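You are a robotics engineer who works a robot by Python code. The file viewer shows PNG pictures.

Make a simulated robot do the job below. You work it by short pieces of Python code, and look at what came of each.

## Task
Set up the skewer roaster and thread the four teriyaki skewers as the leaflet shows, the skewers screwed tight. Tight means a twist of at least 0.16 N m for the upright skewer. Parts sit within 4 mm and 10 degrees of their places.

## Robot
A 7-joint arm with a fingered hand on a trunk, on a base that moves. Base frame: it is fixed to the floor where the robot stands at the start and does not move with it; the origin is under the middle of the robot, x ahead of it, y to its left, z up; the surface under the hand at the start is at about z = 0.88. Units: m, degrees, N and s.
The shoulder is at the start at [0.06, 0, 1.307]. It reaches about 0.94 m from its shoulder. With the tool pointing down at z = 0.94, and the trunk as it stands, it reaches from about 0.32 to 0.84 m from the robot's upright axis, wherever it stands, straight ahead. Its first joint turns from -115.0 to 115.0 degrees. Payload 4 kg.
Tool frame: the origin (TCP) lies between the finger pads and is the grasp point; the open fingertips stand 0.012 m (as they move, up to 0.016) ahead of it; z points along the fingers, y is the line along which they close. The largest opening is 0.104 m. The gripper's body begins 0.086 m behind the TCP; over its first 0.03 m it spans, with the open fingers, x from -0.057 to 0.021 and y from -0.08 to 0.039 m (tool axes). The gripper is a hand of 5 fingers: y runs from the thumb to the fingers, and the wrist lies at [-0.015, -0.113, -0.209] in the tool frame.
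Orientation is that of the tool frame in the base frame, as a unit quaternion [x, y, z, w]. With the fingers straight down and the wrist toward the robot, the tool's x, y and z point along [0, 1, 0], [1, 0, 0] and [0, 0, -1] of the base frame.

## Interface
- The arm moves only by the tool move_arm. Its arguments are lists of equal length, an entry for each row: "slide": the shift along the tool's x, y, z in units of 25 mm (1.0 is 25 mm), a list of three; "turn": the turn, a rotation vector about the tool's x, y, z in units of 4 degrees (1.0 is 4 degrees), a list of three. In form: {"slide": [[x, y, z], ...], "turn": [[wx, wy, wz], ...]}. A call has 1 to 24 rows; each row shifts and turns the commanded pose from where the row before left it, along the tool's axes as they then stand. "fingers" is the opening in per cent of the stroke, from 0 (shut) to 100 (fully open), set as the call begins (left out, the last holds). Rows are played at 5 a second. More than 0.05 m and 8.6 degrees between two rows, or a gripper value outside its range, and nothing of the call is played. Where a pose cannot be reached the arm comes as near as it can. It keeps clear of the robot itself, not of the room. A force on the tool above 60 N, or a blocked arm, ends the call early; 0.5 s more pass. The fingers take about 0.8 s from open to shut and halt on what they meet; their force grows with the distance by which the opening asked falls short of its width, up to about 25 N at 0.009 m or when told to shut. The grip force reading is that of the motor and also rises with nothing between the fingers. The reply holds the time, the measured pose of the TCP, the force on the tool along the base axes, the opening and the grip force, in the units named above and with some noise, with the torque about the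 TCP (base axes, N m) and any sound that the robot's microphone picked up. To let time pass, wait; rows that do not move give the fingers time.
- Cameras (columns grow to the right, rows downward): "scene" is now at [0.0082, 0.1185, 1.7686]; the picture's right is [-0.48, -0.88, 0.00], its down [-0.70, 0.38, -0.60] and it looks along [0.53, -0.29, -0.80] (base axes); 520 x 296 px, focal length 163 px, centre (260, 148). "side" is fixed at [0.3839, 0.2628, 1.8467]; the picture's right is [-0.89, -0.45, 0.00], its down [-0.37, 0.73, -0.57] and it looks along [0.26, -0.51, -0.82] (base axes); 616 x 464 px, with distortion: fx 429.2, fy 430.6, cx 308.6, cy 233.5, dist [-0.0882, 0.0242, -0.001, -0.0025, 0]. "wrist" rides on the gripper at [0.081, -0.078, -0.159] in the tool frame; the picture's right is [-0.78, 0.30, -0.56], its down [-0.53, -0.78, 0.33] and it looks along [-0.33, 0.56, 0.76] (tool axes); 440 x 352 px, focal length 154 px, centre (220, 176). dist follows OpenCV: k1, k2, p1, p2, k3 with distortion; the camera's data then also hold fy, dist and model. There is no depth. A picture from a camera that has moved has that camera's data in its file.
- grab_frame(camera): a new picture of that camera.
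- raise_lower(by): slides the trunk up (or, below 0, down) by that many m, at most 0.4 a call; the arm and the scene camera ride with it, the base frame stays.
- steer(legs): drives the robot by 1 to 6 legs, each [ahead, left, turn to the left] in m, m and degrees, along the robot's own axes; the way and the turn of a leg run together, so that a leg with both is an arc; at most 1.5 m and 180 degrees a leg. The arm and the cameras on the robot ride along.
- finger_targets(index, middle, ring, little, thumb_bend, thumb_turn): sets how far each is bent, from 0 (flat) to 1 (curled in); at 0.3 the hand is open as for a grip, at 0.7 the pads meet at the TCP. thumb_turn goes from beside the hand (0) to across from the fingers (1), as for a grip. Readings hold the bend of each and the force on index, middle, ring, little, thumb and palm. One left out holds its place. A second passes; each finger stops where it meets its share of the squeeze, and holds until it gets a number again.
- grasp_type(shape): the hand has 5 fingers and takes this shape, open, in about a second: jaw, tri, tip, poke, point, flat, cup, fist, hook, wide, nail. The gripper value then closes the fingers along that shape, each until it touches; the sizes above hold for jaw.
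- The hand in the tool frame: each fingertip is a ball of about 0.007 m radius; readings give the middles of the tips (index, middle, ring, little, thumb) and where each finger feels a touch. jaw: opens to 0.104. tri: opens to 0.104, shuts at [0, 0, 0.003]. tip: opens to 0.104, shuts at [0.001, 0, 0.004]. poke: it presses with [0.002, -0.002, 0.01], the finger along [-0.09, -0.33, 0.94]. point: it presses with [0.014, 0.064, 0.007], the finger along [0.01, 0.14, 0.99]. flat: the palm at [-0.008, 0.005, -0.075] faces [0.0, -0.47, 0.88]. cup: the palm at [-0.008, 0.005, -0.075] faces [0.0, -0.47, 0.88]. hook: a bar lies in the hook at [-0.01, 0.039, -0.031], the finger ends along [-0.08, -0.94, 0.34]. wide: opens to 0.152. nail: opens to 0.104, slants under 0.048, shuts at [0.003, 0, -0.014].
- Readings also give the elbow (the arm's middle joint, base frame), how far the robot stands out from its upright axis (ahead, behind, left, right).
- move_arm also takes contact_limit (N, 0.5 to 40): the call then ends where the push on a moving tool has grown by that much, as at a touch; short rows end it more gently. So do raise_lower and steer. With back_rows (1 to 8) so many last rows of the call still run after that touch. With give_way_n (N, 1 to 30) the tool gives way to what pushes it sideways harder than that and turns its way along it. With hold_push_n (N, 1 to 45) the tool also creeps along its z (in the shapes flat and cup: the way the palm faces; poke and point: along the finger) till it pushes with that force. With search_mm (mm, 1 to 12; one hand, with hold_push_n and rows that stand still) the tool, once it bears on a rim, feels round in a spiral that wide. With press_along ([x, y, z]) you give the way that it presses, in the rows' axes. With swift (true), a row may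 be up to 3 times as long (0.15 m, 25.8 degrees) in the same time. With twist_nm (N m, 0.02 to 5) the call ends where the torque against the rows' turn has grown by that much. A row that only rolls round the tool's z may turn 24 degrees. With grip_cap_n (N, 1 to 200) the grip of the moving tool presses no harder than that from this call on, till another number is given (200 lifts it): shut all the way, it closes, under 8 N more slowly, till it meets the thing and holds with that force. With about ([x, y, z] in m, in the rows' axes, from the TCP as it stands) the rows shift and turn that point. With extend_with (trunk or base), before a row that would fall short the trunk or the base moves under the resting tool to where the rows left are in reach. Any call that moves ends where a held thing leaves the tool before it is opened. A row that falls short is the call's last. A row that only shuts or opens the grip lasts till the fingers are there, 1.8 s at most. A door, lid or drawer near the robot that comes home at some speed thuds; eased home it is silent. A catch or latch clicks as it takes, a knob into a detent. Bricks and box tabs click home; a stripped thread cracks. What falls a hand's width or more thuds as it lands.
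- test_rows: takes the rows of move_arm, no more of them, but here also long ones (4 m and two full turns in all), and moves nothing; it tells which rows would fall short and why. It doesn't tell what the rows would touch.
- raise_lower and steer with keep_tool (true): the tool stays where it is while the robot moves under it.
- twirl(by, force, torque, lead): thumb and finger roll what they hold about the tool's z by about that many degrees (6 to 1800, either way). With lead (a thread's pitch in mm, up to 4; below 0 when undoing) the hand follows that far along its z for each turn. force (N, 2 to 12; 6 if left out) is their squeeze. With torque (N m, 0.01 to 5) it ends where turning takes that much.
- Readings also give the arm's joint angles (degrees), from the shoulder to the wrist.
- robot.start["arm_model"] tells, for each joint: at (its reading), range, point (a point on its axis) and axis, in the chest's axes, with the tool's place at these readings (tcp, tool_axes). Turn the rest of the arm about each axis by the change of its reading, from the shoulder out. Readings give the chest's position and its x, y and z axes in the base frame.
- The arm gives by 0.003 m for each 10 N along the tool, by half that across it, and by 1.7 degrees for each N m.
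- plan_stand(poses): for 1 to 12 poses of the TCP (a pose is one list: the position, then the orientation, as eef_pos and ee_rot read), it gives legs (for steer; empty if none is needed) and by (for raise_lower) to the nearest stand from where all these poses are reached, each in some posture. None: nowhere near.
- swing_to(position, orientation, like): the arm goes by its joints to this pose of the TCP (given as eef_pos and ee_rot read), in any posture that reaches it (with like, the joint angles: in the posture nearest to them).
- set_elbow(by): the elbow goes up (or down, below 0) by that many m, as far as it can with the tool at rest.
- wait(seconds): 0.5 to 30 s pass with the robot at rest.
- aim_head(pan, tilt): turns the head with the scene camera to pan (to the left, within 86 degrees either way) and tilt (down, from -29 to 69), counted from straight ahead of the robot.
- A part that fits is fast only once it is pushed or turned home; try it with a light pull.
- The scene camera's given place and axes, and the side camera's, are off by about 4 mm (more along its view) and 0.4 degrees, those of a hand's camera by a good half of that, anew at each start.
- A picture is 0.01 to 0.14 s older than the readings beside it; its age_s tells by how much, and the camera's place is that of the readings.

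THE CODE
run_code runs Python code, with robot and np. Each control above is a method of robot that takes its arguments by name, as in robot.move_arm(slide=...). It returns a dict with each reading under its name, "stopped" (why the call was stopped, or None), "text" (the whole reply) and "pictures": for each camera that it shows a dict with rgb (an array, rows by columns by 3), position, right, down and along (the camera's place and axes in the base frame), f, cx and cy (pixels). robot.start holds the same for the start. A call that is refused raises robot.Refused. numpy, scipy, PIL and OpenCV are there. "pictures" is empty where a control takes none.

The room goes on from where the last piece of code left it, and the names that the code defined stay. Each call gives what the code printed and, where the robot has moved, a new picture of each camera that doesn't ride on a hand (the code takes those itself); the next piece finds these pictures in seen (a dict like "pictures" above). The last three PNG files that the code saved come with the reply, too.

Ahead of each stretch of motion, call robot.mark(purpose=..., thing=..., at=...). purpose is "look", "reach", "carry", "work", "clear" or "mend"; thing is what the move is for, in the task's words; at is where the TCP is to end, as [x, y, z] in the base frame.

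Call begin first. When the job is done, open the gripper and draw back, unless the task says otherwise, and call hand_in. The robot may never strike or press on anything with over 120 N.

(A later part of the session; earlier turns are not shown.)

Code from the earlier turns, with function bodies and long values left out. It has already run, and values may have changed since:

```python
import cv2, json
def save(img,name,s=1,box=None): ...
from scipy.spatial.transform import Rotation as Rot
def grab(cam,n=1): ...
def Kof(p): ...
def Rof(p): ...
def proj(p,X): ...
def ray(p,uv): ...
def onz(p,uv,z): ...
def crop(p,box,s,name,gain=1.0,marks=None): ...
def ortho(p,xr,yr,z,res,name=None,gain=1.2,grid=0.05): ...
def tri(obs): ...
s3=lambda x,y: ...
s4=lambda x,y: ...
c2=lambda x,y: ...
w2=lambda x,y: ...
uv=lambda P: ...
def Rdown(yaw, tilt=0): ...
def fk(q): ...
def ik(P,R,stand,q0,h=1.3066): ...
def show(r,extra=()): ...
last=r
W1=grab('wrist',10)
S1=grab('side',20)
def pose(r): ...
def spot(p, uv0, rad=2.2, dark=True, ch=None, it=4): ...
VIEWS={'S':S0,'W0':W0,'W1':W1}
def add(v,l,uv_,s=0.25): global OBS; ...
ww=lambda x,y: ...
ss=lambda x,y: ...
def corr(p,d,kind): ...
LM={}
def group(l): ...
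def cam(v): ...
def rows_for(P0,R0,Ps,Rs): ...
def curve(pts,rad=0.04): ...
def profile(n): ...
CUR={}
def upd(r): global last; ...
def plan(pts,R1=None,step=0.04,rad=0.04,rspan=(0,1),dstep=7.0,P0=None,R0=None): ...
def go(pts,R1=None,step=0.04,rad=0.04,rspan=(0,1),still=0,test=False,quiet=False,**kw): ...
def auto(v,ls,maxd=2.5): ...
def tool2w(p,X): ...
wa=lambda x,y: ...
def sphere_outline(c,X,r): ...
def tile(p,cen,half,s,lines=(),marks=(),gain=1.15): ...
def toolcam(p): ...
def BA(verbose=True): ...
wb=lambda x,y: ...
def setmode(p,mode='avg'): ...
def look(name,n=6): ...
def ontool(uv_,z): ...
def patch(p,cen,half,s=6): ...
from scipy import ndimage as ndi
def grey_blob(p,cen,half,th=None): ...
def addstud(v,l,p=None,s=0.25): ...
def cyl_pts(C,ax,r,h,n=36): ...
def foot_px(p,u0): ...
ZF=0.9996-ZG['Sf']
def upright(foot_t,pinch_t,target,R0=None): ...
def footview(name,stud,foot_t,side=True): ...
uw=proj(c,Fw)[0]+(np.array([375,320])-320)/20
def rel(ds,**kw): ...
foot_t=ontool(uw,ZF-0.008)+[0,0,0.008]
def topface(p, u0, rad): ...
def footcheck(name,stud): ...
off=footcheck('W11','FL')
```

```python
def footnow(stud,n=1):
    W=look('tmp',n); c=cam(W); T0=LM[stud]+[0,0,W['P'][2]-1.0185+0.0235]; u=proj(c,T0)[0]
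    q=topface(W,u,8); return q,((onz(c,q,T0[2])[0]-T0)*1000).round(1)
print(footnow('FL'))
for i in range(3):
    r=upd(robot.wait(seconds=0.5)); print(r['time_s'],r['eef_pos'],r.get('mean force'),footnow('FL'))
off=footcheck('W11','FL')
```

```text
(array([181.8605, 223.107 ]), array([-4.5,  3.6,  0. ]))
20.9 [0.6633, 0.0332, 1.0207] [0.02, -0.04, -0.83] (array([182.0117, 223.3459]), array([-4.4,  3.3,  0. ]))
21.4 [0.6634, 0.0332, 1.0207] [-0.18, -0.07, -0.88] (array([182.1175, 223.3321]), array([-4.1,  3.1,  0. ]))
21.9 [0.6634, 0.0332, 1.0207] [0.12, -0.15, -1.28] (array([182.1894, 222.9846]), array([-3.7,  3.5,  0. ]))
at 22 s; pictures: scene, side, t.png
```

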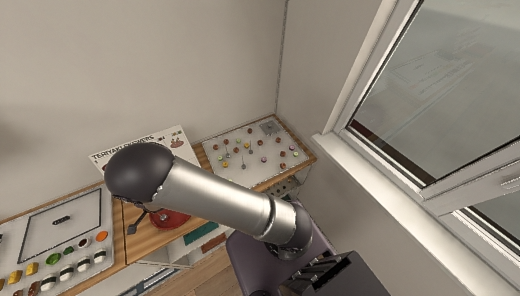

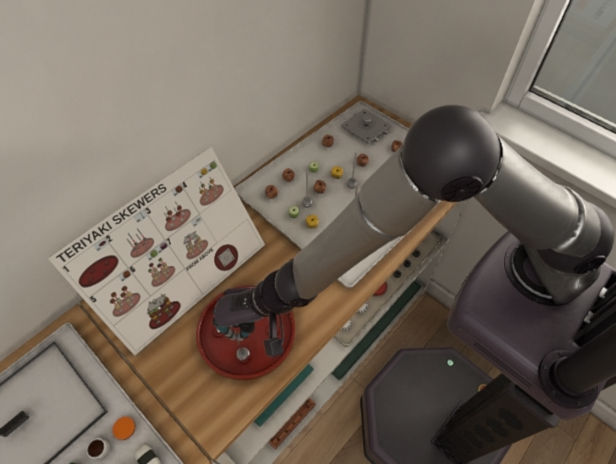

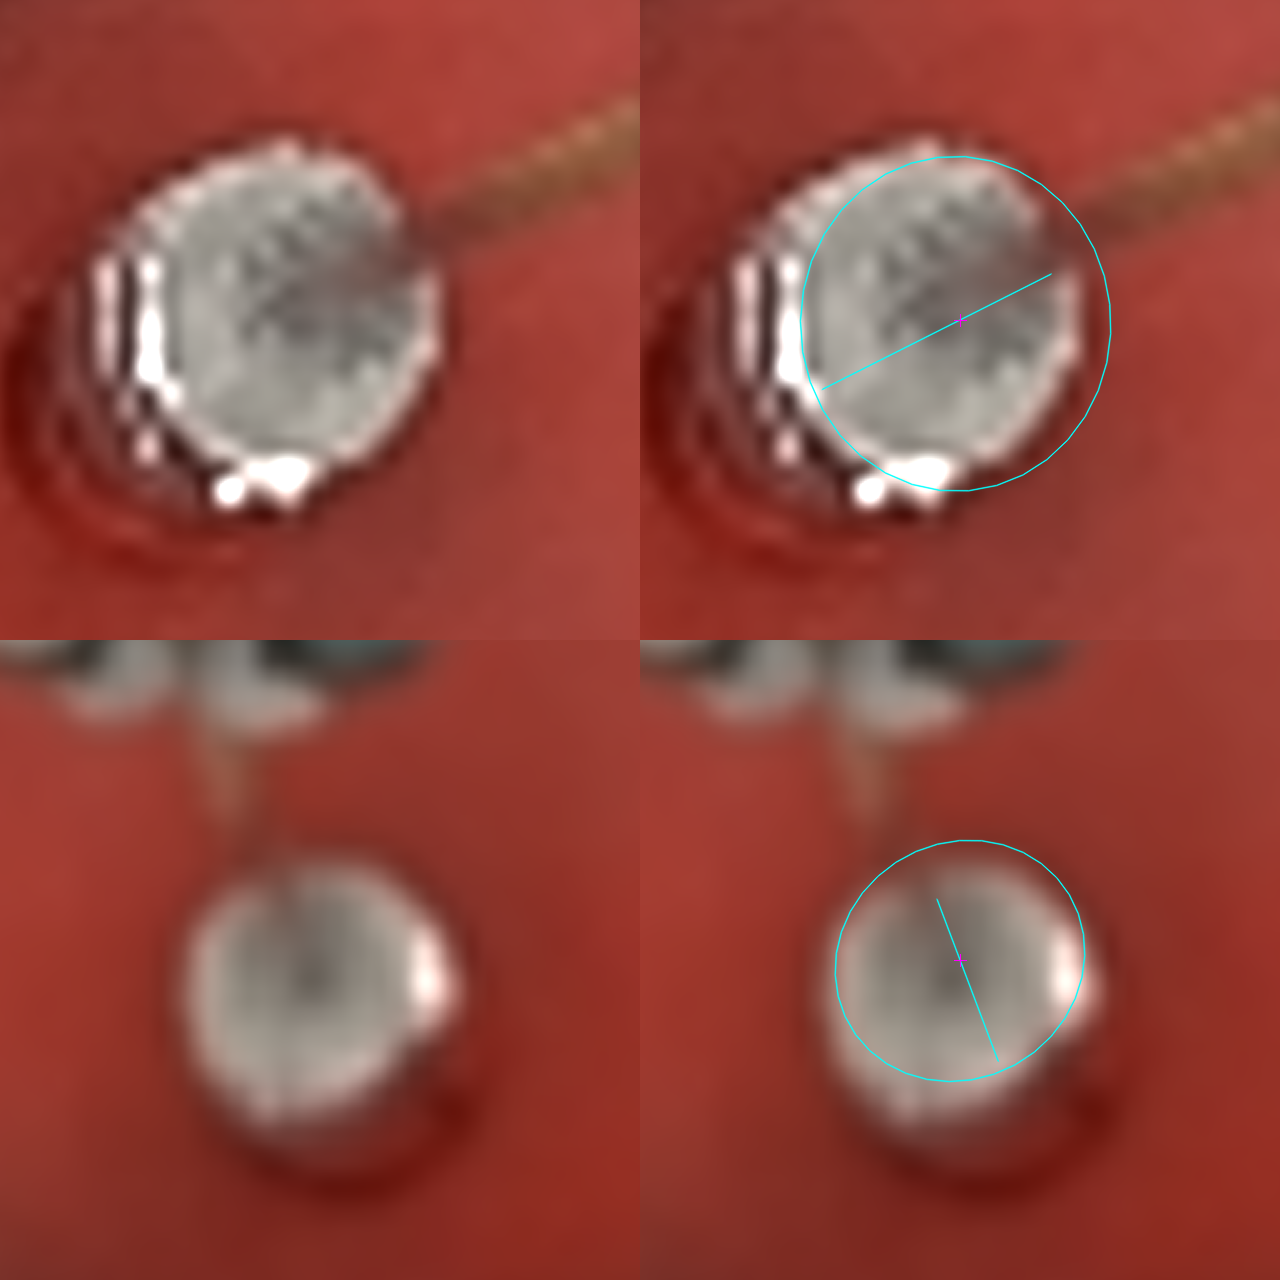

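```python
o=off((290,313),(322,983))
r=rel([[0.0008,-0.0011,0],[0.0008,-0.0011,0],[0,0,0]])
off=footcheck('W12','FL'); print(footnow('FL',3))
```

```text
wrist off mm [-1.5  2.2  0. ]
side off mm [-1.6  2.1  0. ]
{'time_s': 22.6, 'eef_pos': [0.6652, 0.032, 1.021], 'ee_rot': [0.557, 0.829, 0.043, 0.006], 'ft_force': [0.4, -0.4, 0.1], 'moment': [-0.02, 0.04, -0.03], 'width': 0.0, 'gripper_force': 4.1, 'finger forces': [3.8, 0.0, 0.0, 0.0, 3.9, 0.0], 'touch': [[0.0013, 0.001, 0.0035], None, None, None, [-0.0004, -0.0037, 0.0039]]} STOP: None
    joints allow a turn about the tool's z of [180.0, -200.0]
(array([182.7713, 224.3461]), array([-2.5,  0.1,  0. ]))
at 23 s; pictures: scene, side, t.png
```

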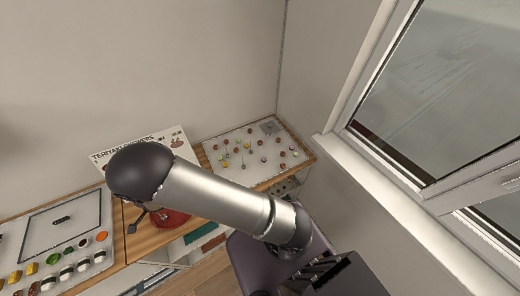

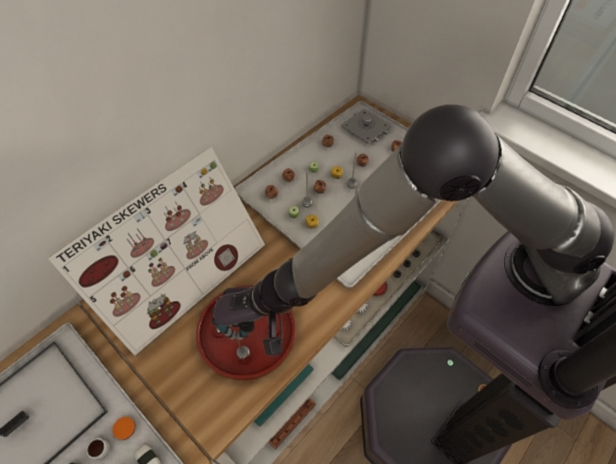

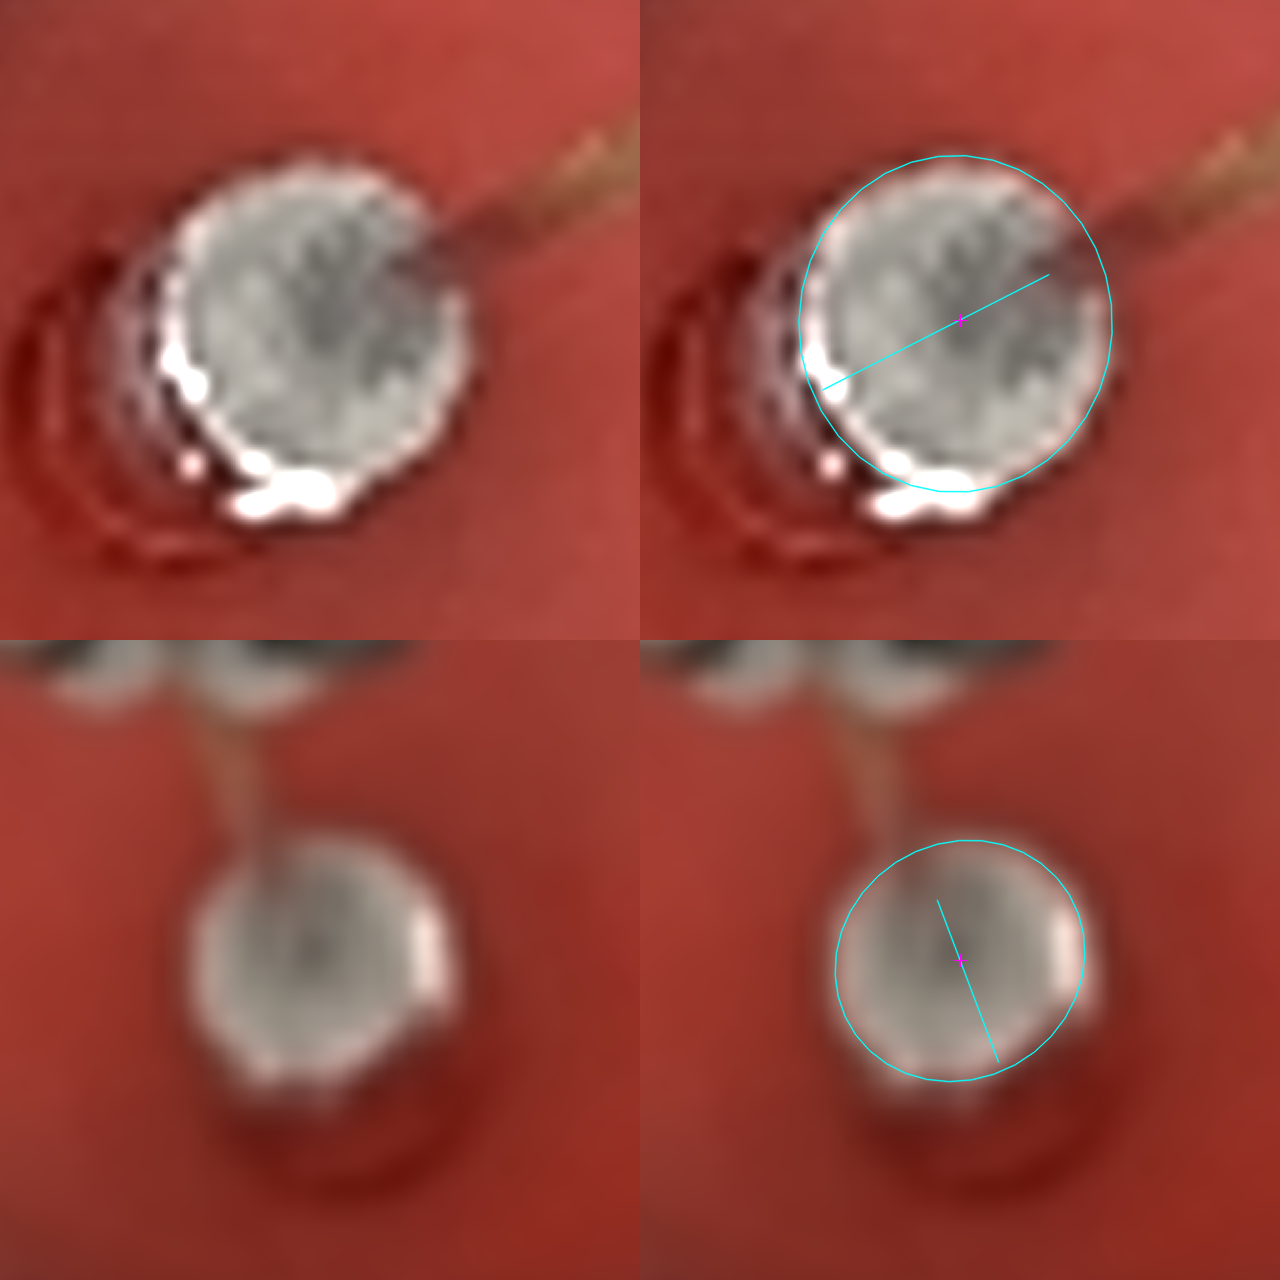

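```python
r=rel([[0,0,-0.001]]*12,contact_limit=2.2)
off=footcheck('W13','FL')
```

```text
{'time_s': 25.0, 'eef_pos': [0.6642, 0.0326, 1.0156], 'ee_rot': [0.557, 0.829, 0.043, 0.006], 'ft_force': [-1.3, -0.1, -1.9], 'moment': [0.0, -0.04, -0.01], 'width': 0.0, 'gripper_force': 3.7, 'finger forces': [3.1, 0.1, 0.0, 0.1, 4.6, 0.1], 'touch': [[0.0, -0.0003, 0.0041], None, None, None, [-0.0004, -0.0052, 0.0046]]} STOP: stopped in row 9: the force on the tool changed by as much as was asked; the commanded pose now lies on the row's line, as far along as the tool got
    joints allow a turn about the tool's z of [180.0, -200.0]
    stopped in row 9 the force on the tool changed by as much as was asked; the commanded pose now lies on the row's line, as far along as the tool got
at 25 s; pictures: scene, side, t.png
```

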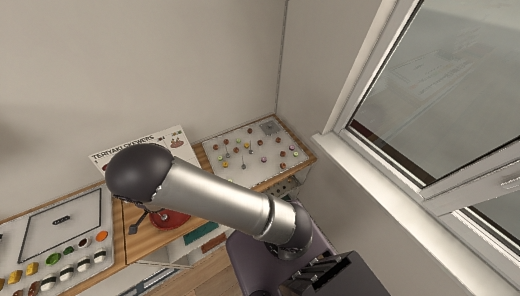

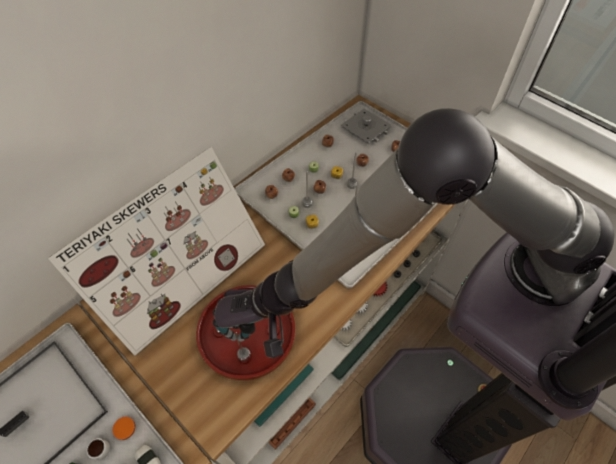

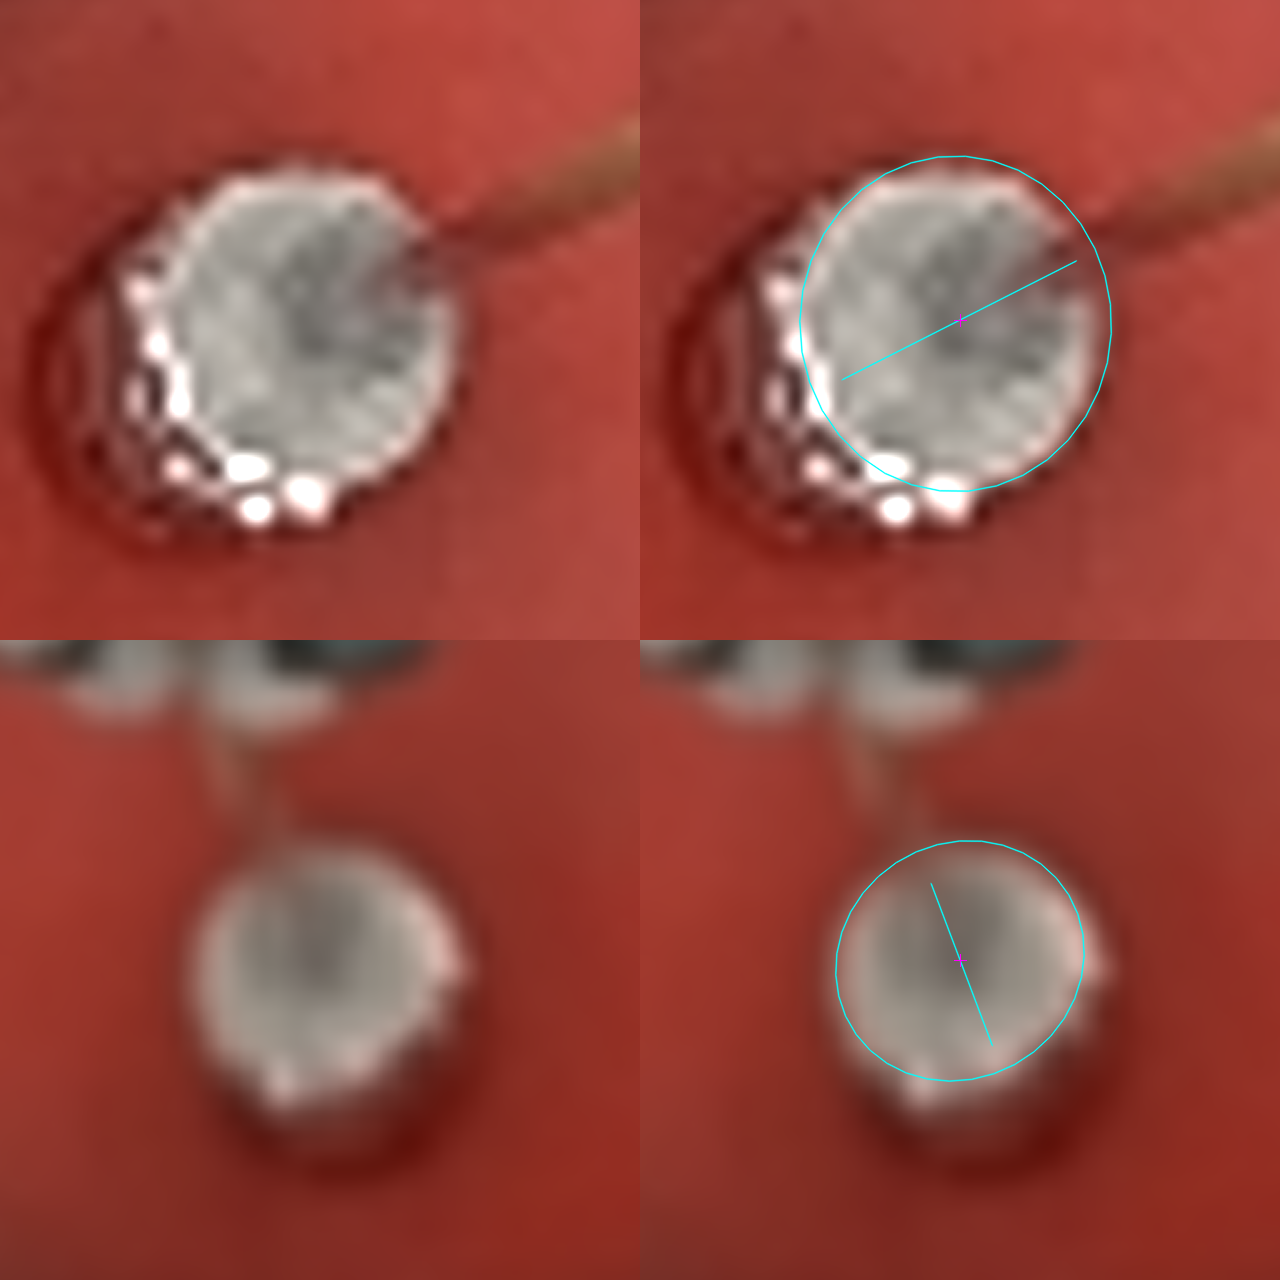

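```python
robot.mark(purpose='work',thing='skewer',at=[0.662,0.031,1.012])
rod=CUR['P']+CUR['R']@np.array([-0.0003,-0.0034,0.004]); print(rod,LM['FL'])
R1=Rdown(22); P1_=rod-R1@np.array([0.0008,-0.0014,0.004])
r=go([P1_],R1,step=0.008); show(r,['finger forces','touch','fingertips'])
Wa=look('Wa')
r=upd(robot.twirl(by=720,force=5,lead=1.5)); print(r['text'])
Wb=look('Wb')
save(np.hstack([tile(p,(200,212),32,11,gain=1.3) for p in(Wa,Wb)]),'t.png')
```

```text
[0.6614 0.0313 1.0113] [0.6614 0.0317 0.8945]
{'time_s': 25.7, 'eef_pos': [0.6641, 0.0318, 1.0143], 'ee_rot': [0.559, 0.829, 0.001, 0.004], 'ft_force': [-0.6, 2.8, -2.2], 'moment': [0.02, 0.01, 0.02], 'width': 0.0, 'gripper_force': 3.8} STOP: None
  rows 1 err mm [ 1.1  0.7 -1. ] deg [-0.16 -0.44  0.02] q [-56.6, 51.7, -10.1, 98.3, 3.7, -6.2, 9.5]
{'time_s': 25.7, 'eef_pos': [0.6641, 0.0318, 1.0143], 'ee_rot': [0.559, 0.829, 0.001, 0.004], 'ft_force': [-0.6, 2.8, -2.2], 'moment': [0.02, 0.01, 0.02], 'width': 0.0, 'gripper_force': 3.8, 'finger forces': [4.3, 0.1, 0.0, 0.1, 3.3, 0.1], 'touch': [[0.0015, 0.0011, 0.0044], None, None, None, [0.0015, -0.004, 0.0023]], 'fingertips': [[0.0006, 0.0064, 0.004], [-0.008, -0.0024, -0.0554], [-0.0256, -0.0058, -0.0626], [-0.0369, -0.0073, -0.0682], [0.001, -0.01, 0.0031]]} STOP: None
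time_s: 30.7
eef_pos: [0.6642, 0.0314, 1.0142]
ee_rot: [0.559, 0.829, -0.001, 0.004]
ft_force: [-0.1, 0.1, -0.7]
moment: [0.0, -0.03, 0.0]
width: 0.0107
gripper_force: 0.0
shape: tip
bend: [0.67, 0.93, 0.95, 0.96, 0.64, 1.0]
finger forces: [0.1, 0.0, 0.1, 0.1, 0.0, 0.0]
fingertips: [[0.0014, 0.0087, 0.0042], [-0.0074, -0.0032, -0.0477], [-0.025, -0.0071, -0.0557], [-0.0373, -0.0075, -0.0618], [0.0027, -0.0159, 0.0024]]
joint angles: [-56.7, 51.8, -10.2, 98.2, 3.7, -6.1, 9.5]
elbow: [0.3879, -0.0895, 1.5254]
trunk travel left (down, up): [-0.887, 0.103]
robot x, y, heading: [0.1176, -0.2421, -17.5]
stands out: [0.494, 0.276, 0.468, 0.276]
chest position: [0.1209, -0.2411, 1.3066]
chest axes: [[0.9535, -0.3013, -0.0011], [0.3013, 0.9535, -0.0021], [0.0017, 0.0017, 1.0]]
head pan, tilt: [-28.9, 52.8]
fingers rolled: 109.0
strokes: 2
stopped: it turns too hard, or the strokes slip, at about 0.02 N m
at 31 s; pictures: scene, side, t.png
```

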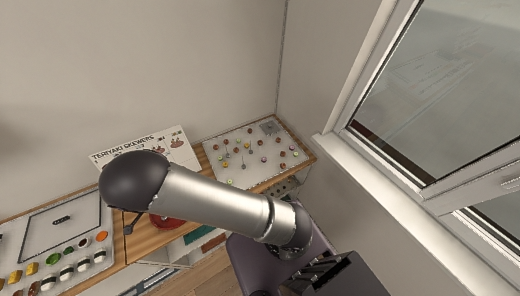

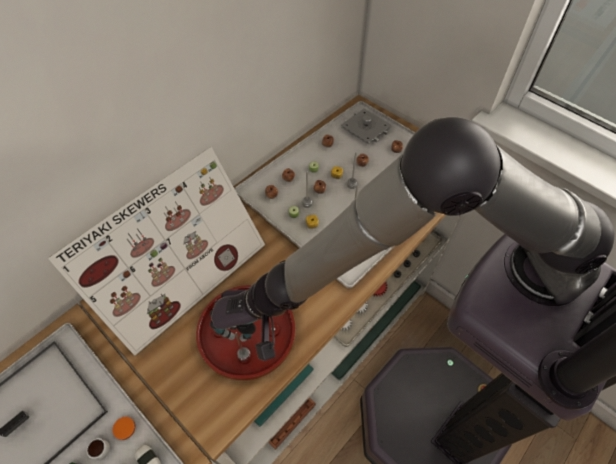

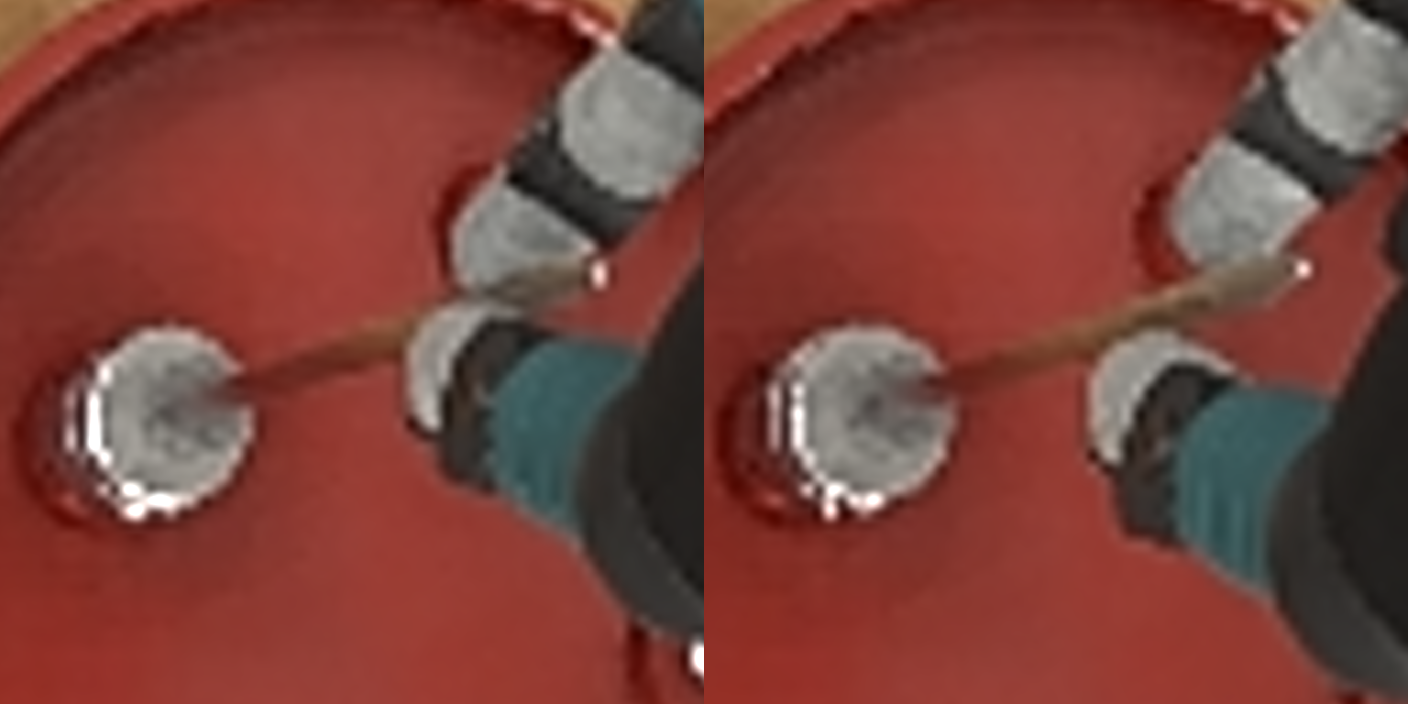

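```python
def tipz(name,stud,px=None):
    W=VIEWS[name]; c=cam(name); A=np.array([LM[stud]+[0,0,h] for h in np.arange(0.12,0.151,0.005)]); return tile(W,proj(c,A[3])[0],12,26,marks=proj(c,A),gain=1.4)
r=upd(robot.twirl(by=720,force=10,lead=1.5)); print(r['text'])
Wc=look('Wc')
save(np.vstack([np.hstack([tile(p,(200,212),32,11,gain=1.3) for p in(Wb,Wc)])[:,:1248],np.hstack([tipz('Wb','FL'),tipz('Wc','FL')])]),'t.png')
```

```text
time_s: 37.9
eef_pos: [0.6646, 0.0314, 1.0138]
ee_rot: [0.559, 0.829, -0.001, 0.004]
ft_force: [1.4, 0.0, -0.4]
mean force: [0.46, -0.33, 0.17]
moment: [-0.01, -0.01, -0.01]
width: 0.0025
gripper_force: 0.1
shape: tip
bend: [0.66, 0.93, 0.95, 0.96, 0.65, 1.0]
finger forces: [1.3, 0.0, 0.0, 0.0, 0.1, 0.1]
fingertips: [[0.0023, 0.0061, 0.0049], [-0.0085, -0.002, -0.0479], [-0.0248, -0.0059, -0.0545], [-0.0355, -0.0071, -0.061], [0.0014, -0.0144, 0.0025]]
touch: [[0.0022, 0.0002, 0.0047], -, -, -, -]
joint angles: [-56.7, 51.8, -10.1, 98.2, 3.7, -6.1, 9.5]
elbow: [0.3901, -0.089, 1.5214]
trunk travel left (down, up): [-0.887, 0.103]
robot x, y, heading: [0.1176, -0.2421, -17.5]
stands out: [0.494, 0.276, 0.468, 0.276]
chest position: [0.1211, -0.2411, 1.3066]
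chest axes: [[0.9536, -0.3012, -0.0013], [0.3012, 0.9536, -0.0022], [0.0019, 0.0017, 1.0]]
head pan, tilt: [-28.9, 52.8]
fingers rolled: 129.0
strokes: 2
stopped: it turns too hard, or the strokes slip, at about 0.02 N m
at 38 s; pictures: scene, side, t.png
```

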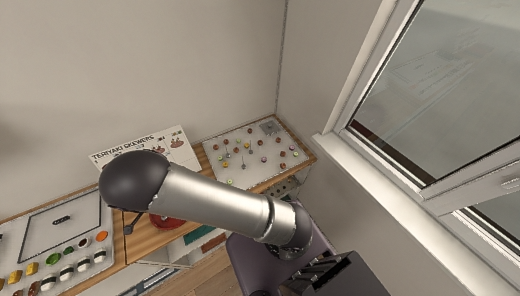

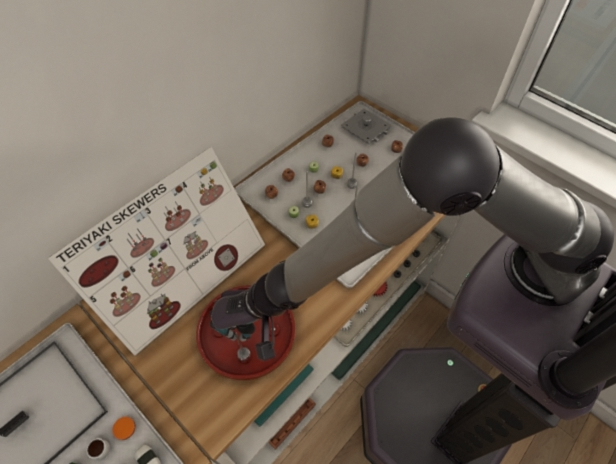

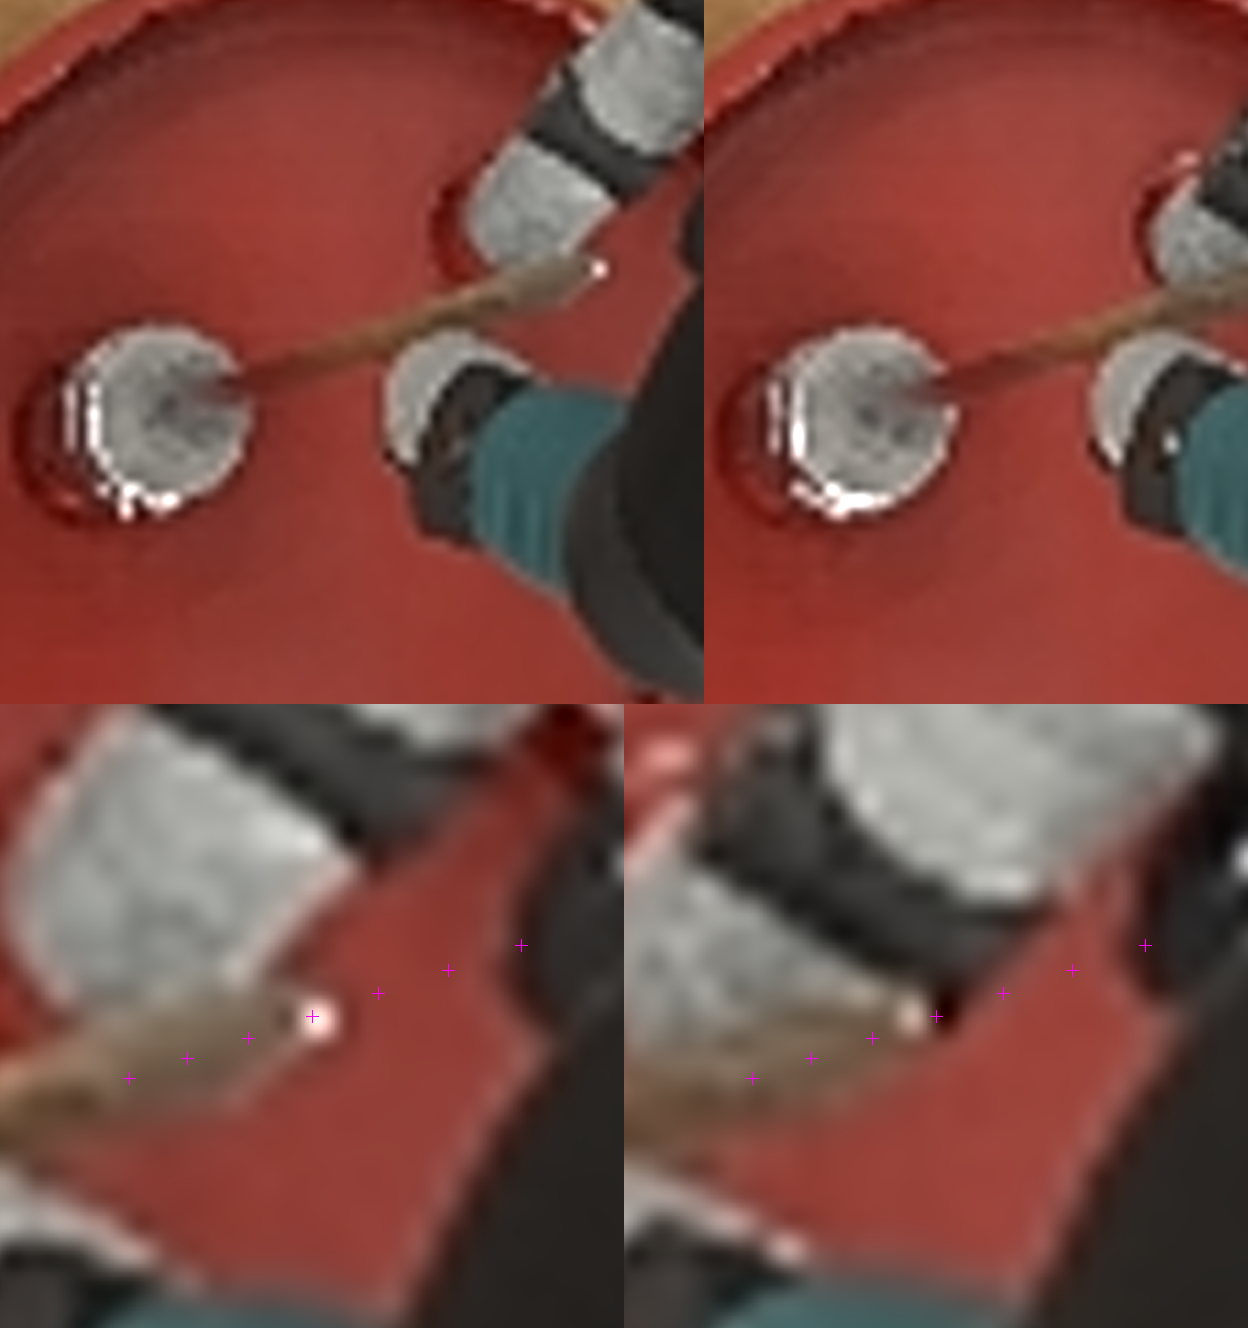

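```python
tc=toolcam(W1)
def onx(uv_,x):
    d=ray(tc,uv_)[0]; o=tc['position']; return o+d*(x-o[0])/d[0]
print('middle DIP',onx(wa(975,395),-0.009),'middle mid',onx(wa(1075,270),-0.009),'middle PIP',onx(wa(1040,170),-0.009))
print('index DIP',onx(wa(885,195),0.002),'index PIP',onx(wa(985,85),0.004),'index MCP',onx((783/3,462/3),0.008))
# rim fit
def rimpts(p,c,cen,z,n=72):
    out=[]
    for a in np.linspace(0,2*np.pi,n,endpoint=False):
        rr=np.linspace(0.10,0.135,71); P=np.c_[cen[0]+rr*np.cos(a),cen[1]+rr*np.sin(a),np.full(71,z)]; u=proj(c,P)
        if u.min()<2 or u[:,0].max()>p['f32'].shape[1]-2 or u[:,1].max()>p['f32'].shape[0]-2: continue
        v=cv2.remap(p['f32'],(u[:,0:1]-.5).astype(np.float32),(u[:,1:2]-.5).astype(np.float32),cv2.INTER_LINEAR)[:,0]
        g=v[:,1]/(v[:,0]+1)
        if g[0]>0.5 or not(0.58<g[-1]<0.8): continue
        i=np.where(g<0.53)[0].max(); out.append(u[i])
    return np.array(out)
CEN=np.mean([LM[l] for l in['FL','FR','BL','BR']],0); print(CEN)
ims=[]
for p,c in((S1,cam('S')),(VIEWS['W8'],cam('W8')),(VIEWS['W2'],cam('W2'))):
    u=proj(c,CEN)[0]; L=[proj(c,cyl_pts(np.r_[CEN[:2],z],np.array([0,0,1.]),0.115,0,90)[0]) for z in(0.895,0.905)]
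    if p is VIEWS['W2']: u=np.array([55,125])
    ims.append(tile(p,u,70,5,L,gain=1.4))
save(np.hstack(ims[:2]),'t.png'); save(ims[2],'t2.png')
Sn=grab('side',10); crop(Sn,(190,270,310,385),10,'s1.png',1.7)
```

```text
middle DIP [-0.009   0.0065 -0.0203] middle mid [-0.009   0.0187 -0.0325] middle PIP [-0.009   0.0365 -0.0207]
index DIP [ 0.002   0.031  -0.0068] index PIP [ 0.004   0.0381 -0.0255] index MCP [ 0.008   0.038  -0.0722]
[ 0.6912 -0.0244  0.8945]
at 38 s; pictures: t.png, t2.png, s1.png
```

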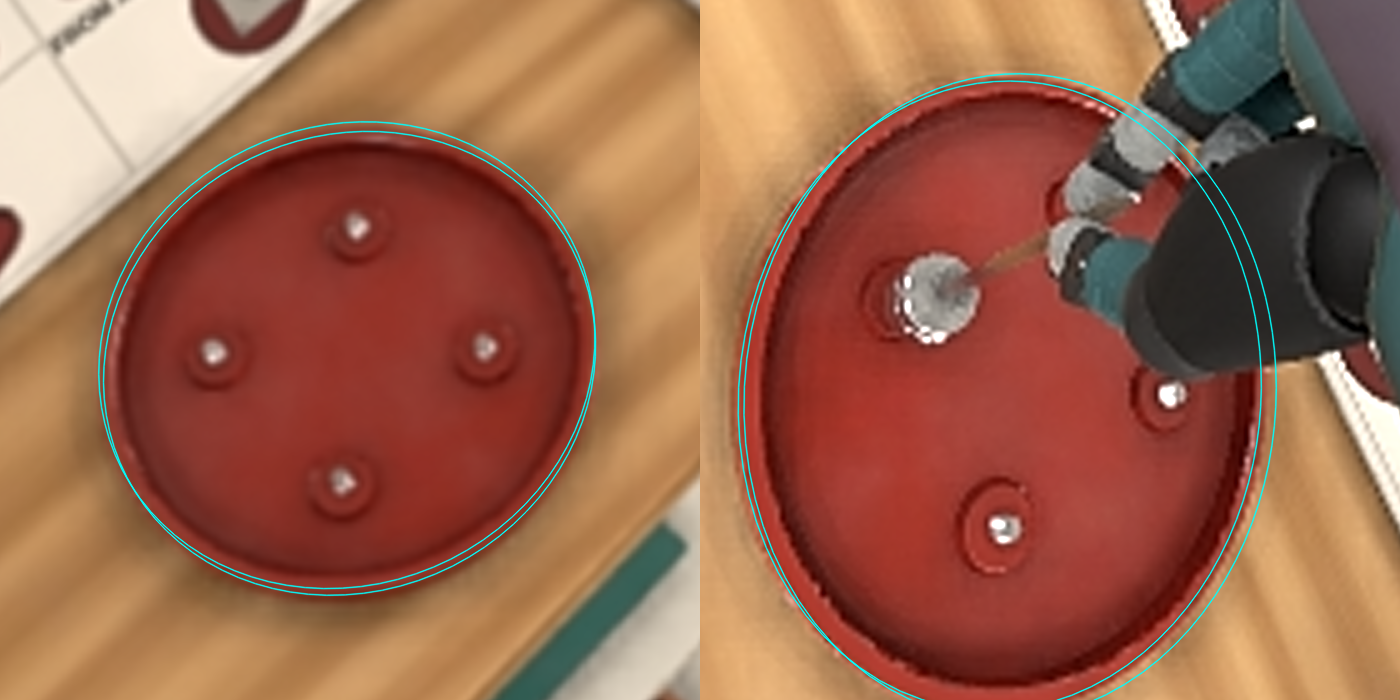

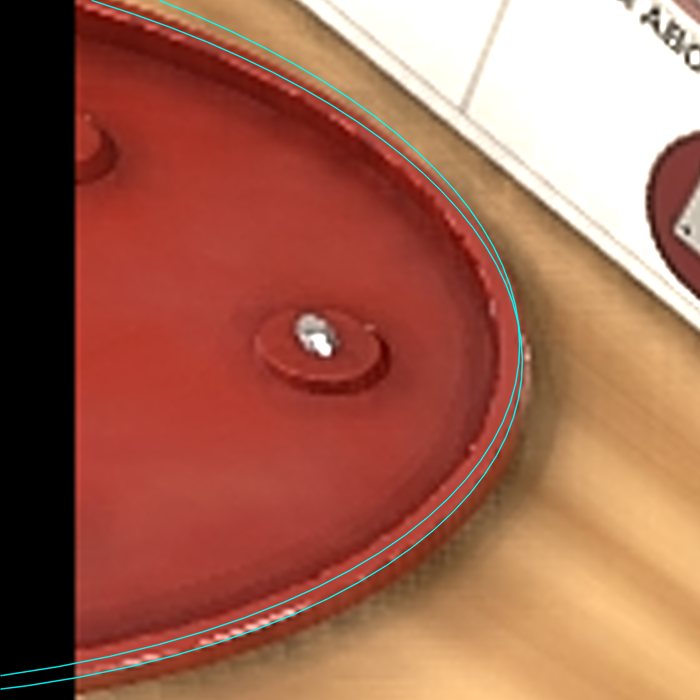

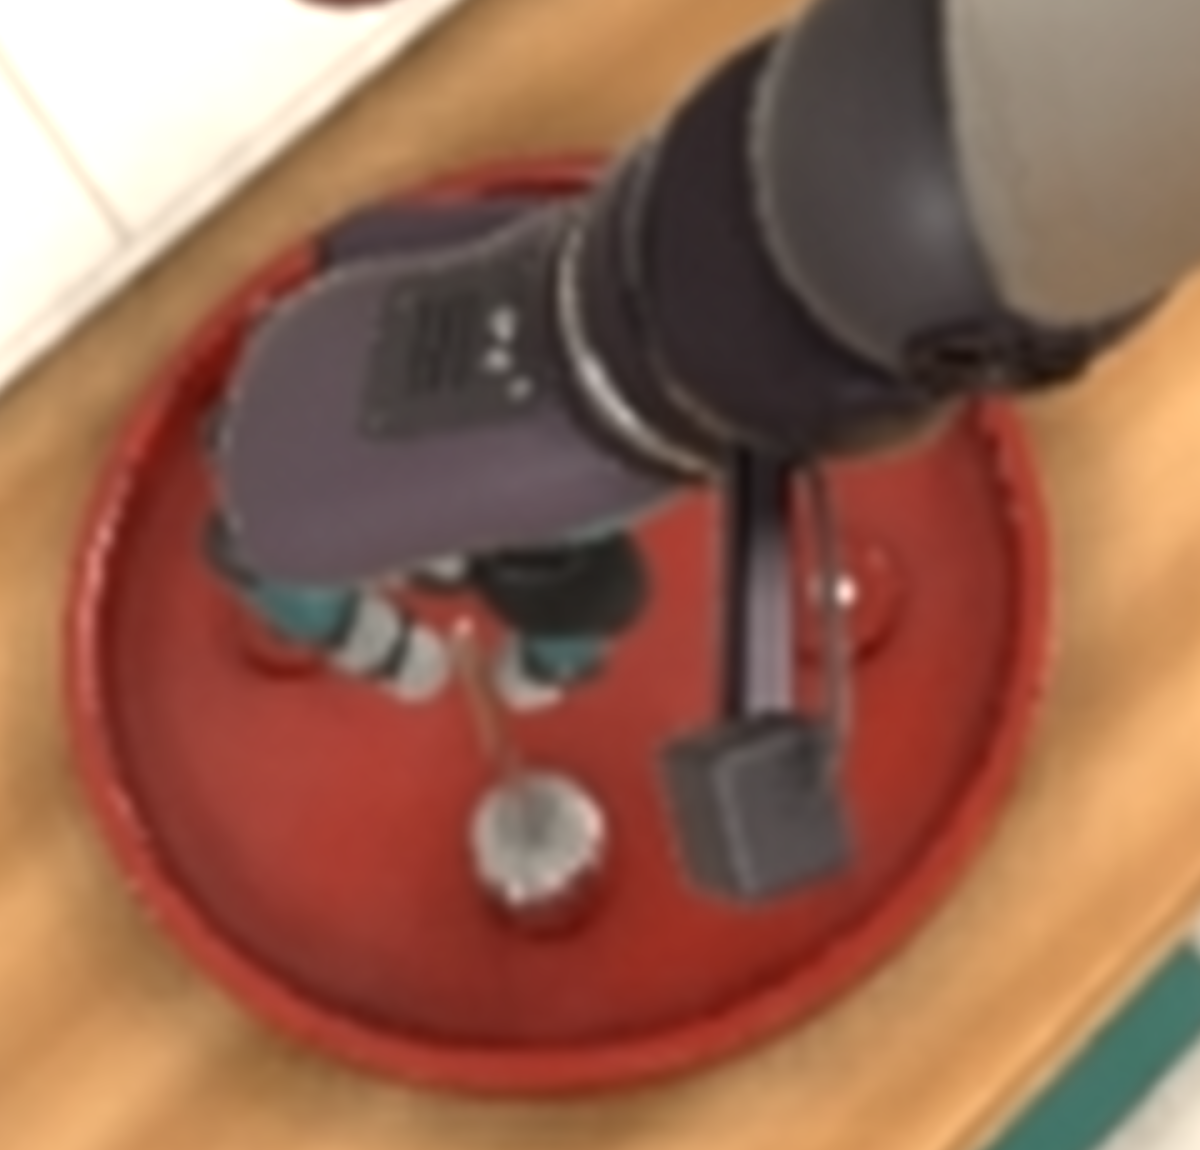

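```python
PIN=np.array([0.0005,-0.0008,0.0035])
def yawtilt(R):
    y=R[:,1]; yaw=np.degrees(np.arctan2(y[1],y[0])); up=R.T@np.array([0,0,1.]); return yaw,np.degrees(np.arctan2(up[0],-up[2]))
def pin(): return CUR['P']+CUR['R']@PIN
def rows_ytp(pts,yaws,tilts,P0=None,R0=None):
    # pts: places of the pinch centre per row
    P0=CUR['P'] if P0 is None else P0; R0=CUR['R'] if R0 is None else R0
    Rs=[Rdown(y,t) for y,t in zip(yaws,tilts)]; Ps=[np.array(p)-R@PIN for p,R in zip(pts,Rs)]
    sl,tu=rows_for(P0,R0,Ps,Rs); return sl,tu,Ps[-1],Rs[-1]
def ramp(s,a,b): return np.clip((s-a)/(b-a),0,1)
def path_rows(pts,yaw1,tilt1,yspan=(0,1),tspan=(0,1),step=0.04,dstep=8.3,rad=0.04,P0=None,R0=None,nmin=1):
    P0=CUR['P'] if P0 is None else P0; R0=CUR['R'] if R0 is None else R0
    y0,t0=yawtilt(R0); c,d=curve([P0+R0@PIN]+list(pts),rad)
    for n in range(nmin,80):
        s=profile(n); Q=np.stack([np.interp(s*d[-1],d,c[:,i]) for i in range(3)],1)
        sl,tu,Pe,Re=rows_ytp(Q,y0+(yaw1-y0)*ramp(s,*yspan),t0+(tilt1-t0)*ramp(s,*tspan),P0,R0)
        if np.linalg.norm(sl,axis=1).max()*0.025<=step and np.linalg.norm(tu,axis=1).max()*4<=dstep: break
    return sl,tu,Pe,Re
def stroke_rows(C,yaw0,yaw1,tilt,dz=0,dstep=8.4,P0=None,R0=None,ease=True):
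    for n in range(1,80):
        w=np.ones(n)
        if ease and n>3: w[0]=w[-1]=0.55
        s=np.cumsum(w)/w.sum()
        if abs(yaw1-yaw0)*w.max()/w.sum()<=dstep: break
    return rows_ytp([np.array(C)+[0,0,dz*k] for k in s],yaw0+(yaw1-yaw0)*s,[tilt]*n,P0,R0)
C=np.r_[LM['FL'][:2],0.9025]
sl,tu,Pe,Re=path_rows([C],95,26,tspan=(0,0.4)); print(len(sl))
t=robot.test_rows(slide=sl,turn=tu); print(t['text'])
sl2,tu2,_,_=stroke_rows(C,95,-85,26,P0=Pe,R0=Re); print(len(sl2))
def merge(sl,tu,P0,R0,k):
    Ps=[];Rs=[];P,R=P0,R0
    for s_,t_ in zip(sl,tu):
        P=P+R@np.array(s_)*0.025; R=R@Rot.from_rotvec(np.radians(np.array(t_)*4)).as_matrix(); Ps.append(P);Rs.append(R)
    idx=sorted(set(list(range(k-1,len(Ps),k))+[len(Ps)-1])); return rows_for(P0,R0,[Ps[i] for i in idx],[Rs[i] for i in idx])
a,b=merge(sl+sl2,tu+tu2,CUR['P'],CUR['R'],2); t=robot.test_rows(slide=a,turn=b); print(t['text'])
STAND=[0.1205,-0.2415,-17.5]; q=np.array(last['joint angles'])
for y in range(22,126,20):
    R=Rdown(y,26); q,e=ik(C-R@PIN,R,STAND,q); print(y,q.round(0),round(e,1))
for y in range(102,-120,-20):
    R=Rdown(y,26); q,e=ik(C-R@PIN,R,STAND,q); print(y,q.round(0),round(e,1))
```

```text
14
every row is in reach
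fingertips at the last pose, as now bent (base frame): [[0.659, 0.042, 0.902], [0.691, 0.03, 0.944], [0.71, 0.028, 0.944], [0.723, 0.028, 0.945], [0.663, 0.018, 0.903]]
23
every row is in reach
fingertips at the last pose, as now bent (base frame): [[0.663, 0.019, 0.902], [0.631, 0.031, 0.945], [0.612, 0.032, 0.945], [0.6, 0.032, 0.945], [0.659, 0.042, 0.904]]
22 [-17.  76.  26.  89. -33. -15.  20.] 0.0
42 [ -0.  92.  52.  79. -41.  13. -12.] 0.0
62 [ -1. 100.  64.  65. -38.  37. -36.] 0.0
82 [-10. 103.  69.  48. -36.  60. -55.] 0.0
102 [-23. 105.  71.  25. -35.  82. -74.] 0.0
122 [-38. 108.  93.   2. -60.  99. -93.] 12.7
102 [-23. 110.  94.  25. -59.  85. -70.] 0.0
82 [ -8. 113.  91.  48. -62.  67. -48.] 0.0
62 [  3. 113.  85.  65. -70.  49. -24.] 0.0
42 [  9. 111.  77.  79. -90.  33.  12.] 0.0
22 [  13.  117.   79.   89. -131.   37.   58.] 0.0
2 [  13.  128.   85.   95. -157.   54.   83.] 0.0
-18 [   5.  118.   76.   96. -164.   68.  119.] 0.0
-38 [  -5.  119.   79.   92. -164.   86.  136.] 0.0
-58 [ -15.  122.   87.   84. -162.  100.  149.] 0.0
-78 [ -25.  123.   95.   72. -159.  111.  161.] 0.0
-98 [ -35.  121.  103.   56. -152.  115.  172.] 7.0
-118 [ -53.  116.  130.   21. -164.  115.  172.] 22.3
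at 38 s; pictures: scene, side
```

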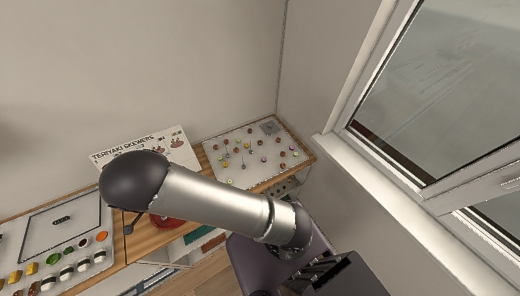

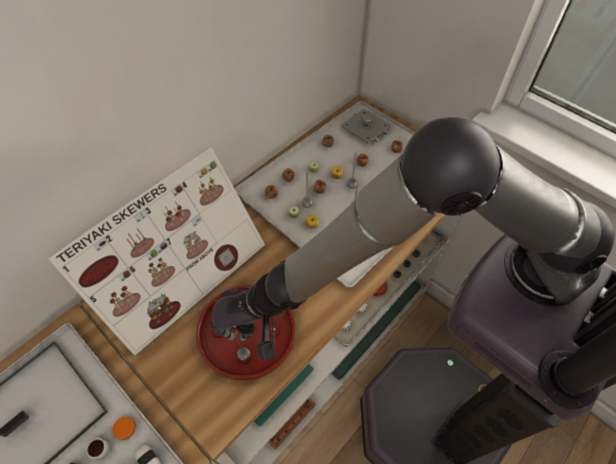

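```python
def run(sl,tu,still=0,extra=('finger forces','touch'),**kw):
    sl=list(sl)+[[0,0,0]]*still; tu=list(tu)+[[0,0,0]]*still
    r=upd(robot.move_arm(slide=sl,turn=tu,**kw))
    print('t',r['time_s'],'rows',len(sl),'pin',pin().round(4),'yaw/tilt',np.round(yawtilt(CUR['R']),1),'F',r['ft_force'],r.get('mean force',''),'M',r['moment'],'w',r['width'],'g',r['gripper_force'])
    if r.get('touch'): print('    ff',r['finger forces'],'touch',r['touch'],'tips',r['fingertips'][0],r['fingertips'][4])
    if r['stopped']: print('    STOP',r['stopped'][:110])
    for k in r:
        if k not in robot.start and k not in('touch','pictures','mean force') and not k.startswith(('joints allow','stopped in')): print('    ',k,r[k])
    return r
robot.mark(purpose='reach',thing='skewer',at=[0.661,0.032,0.905])
sl,tu,Pe,Re=path_rows([C+[0,0,0.002]],85,26,tspan=(0,0.4))
r=run(sl,tu,fingers=46,contact_limit=4); print(r['joint angles'],r['elbow'],r['fingertips'])
W=look('W14'); save(W['rgb'],'w.png',3); c=cam('W14')
crop(W,(170,130,290,250),10,'w2.png',1.4,marks=proj(c,[LM['FL']+[0,0,h] for h in(0,0.01,0.13,0.135)]+[LM[k] for k in('FR','BL','BR')]))
```

```text
t 43.4 rows 13 pin [0.6609 0.0305 0.9059] yaw/tilt [85.  26.2] F [-0.7, -0.5, 0.5]  M [0.02, 0.05, -0.04] w 0.0477 g 0.0
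[-10.9, 101.3, 66.2, 47.1, -32.1, 61.6, -58.8] [0.5176, -0.2993, 1.24] [[0.0005, 0.0307, 0.0035], [-0.0079, -0.0032, -0.0468], [-0.0249, -0.007, -0.0544], [-0.0368, -0.0079, -0.0606], [0.0005, -0.0319, 0.0026]]
at 43 s; pictures: scene, side, w.png, w2.png
```

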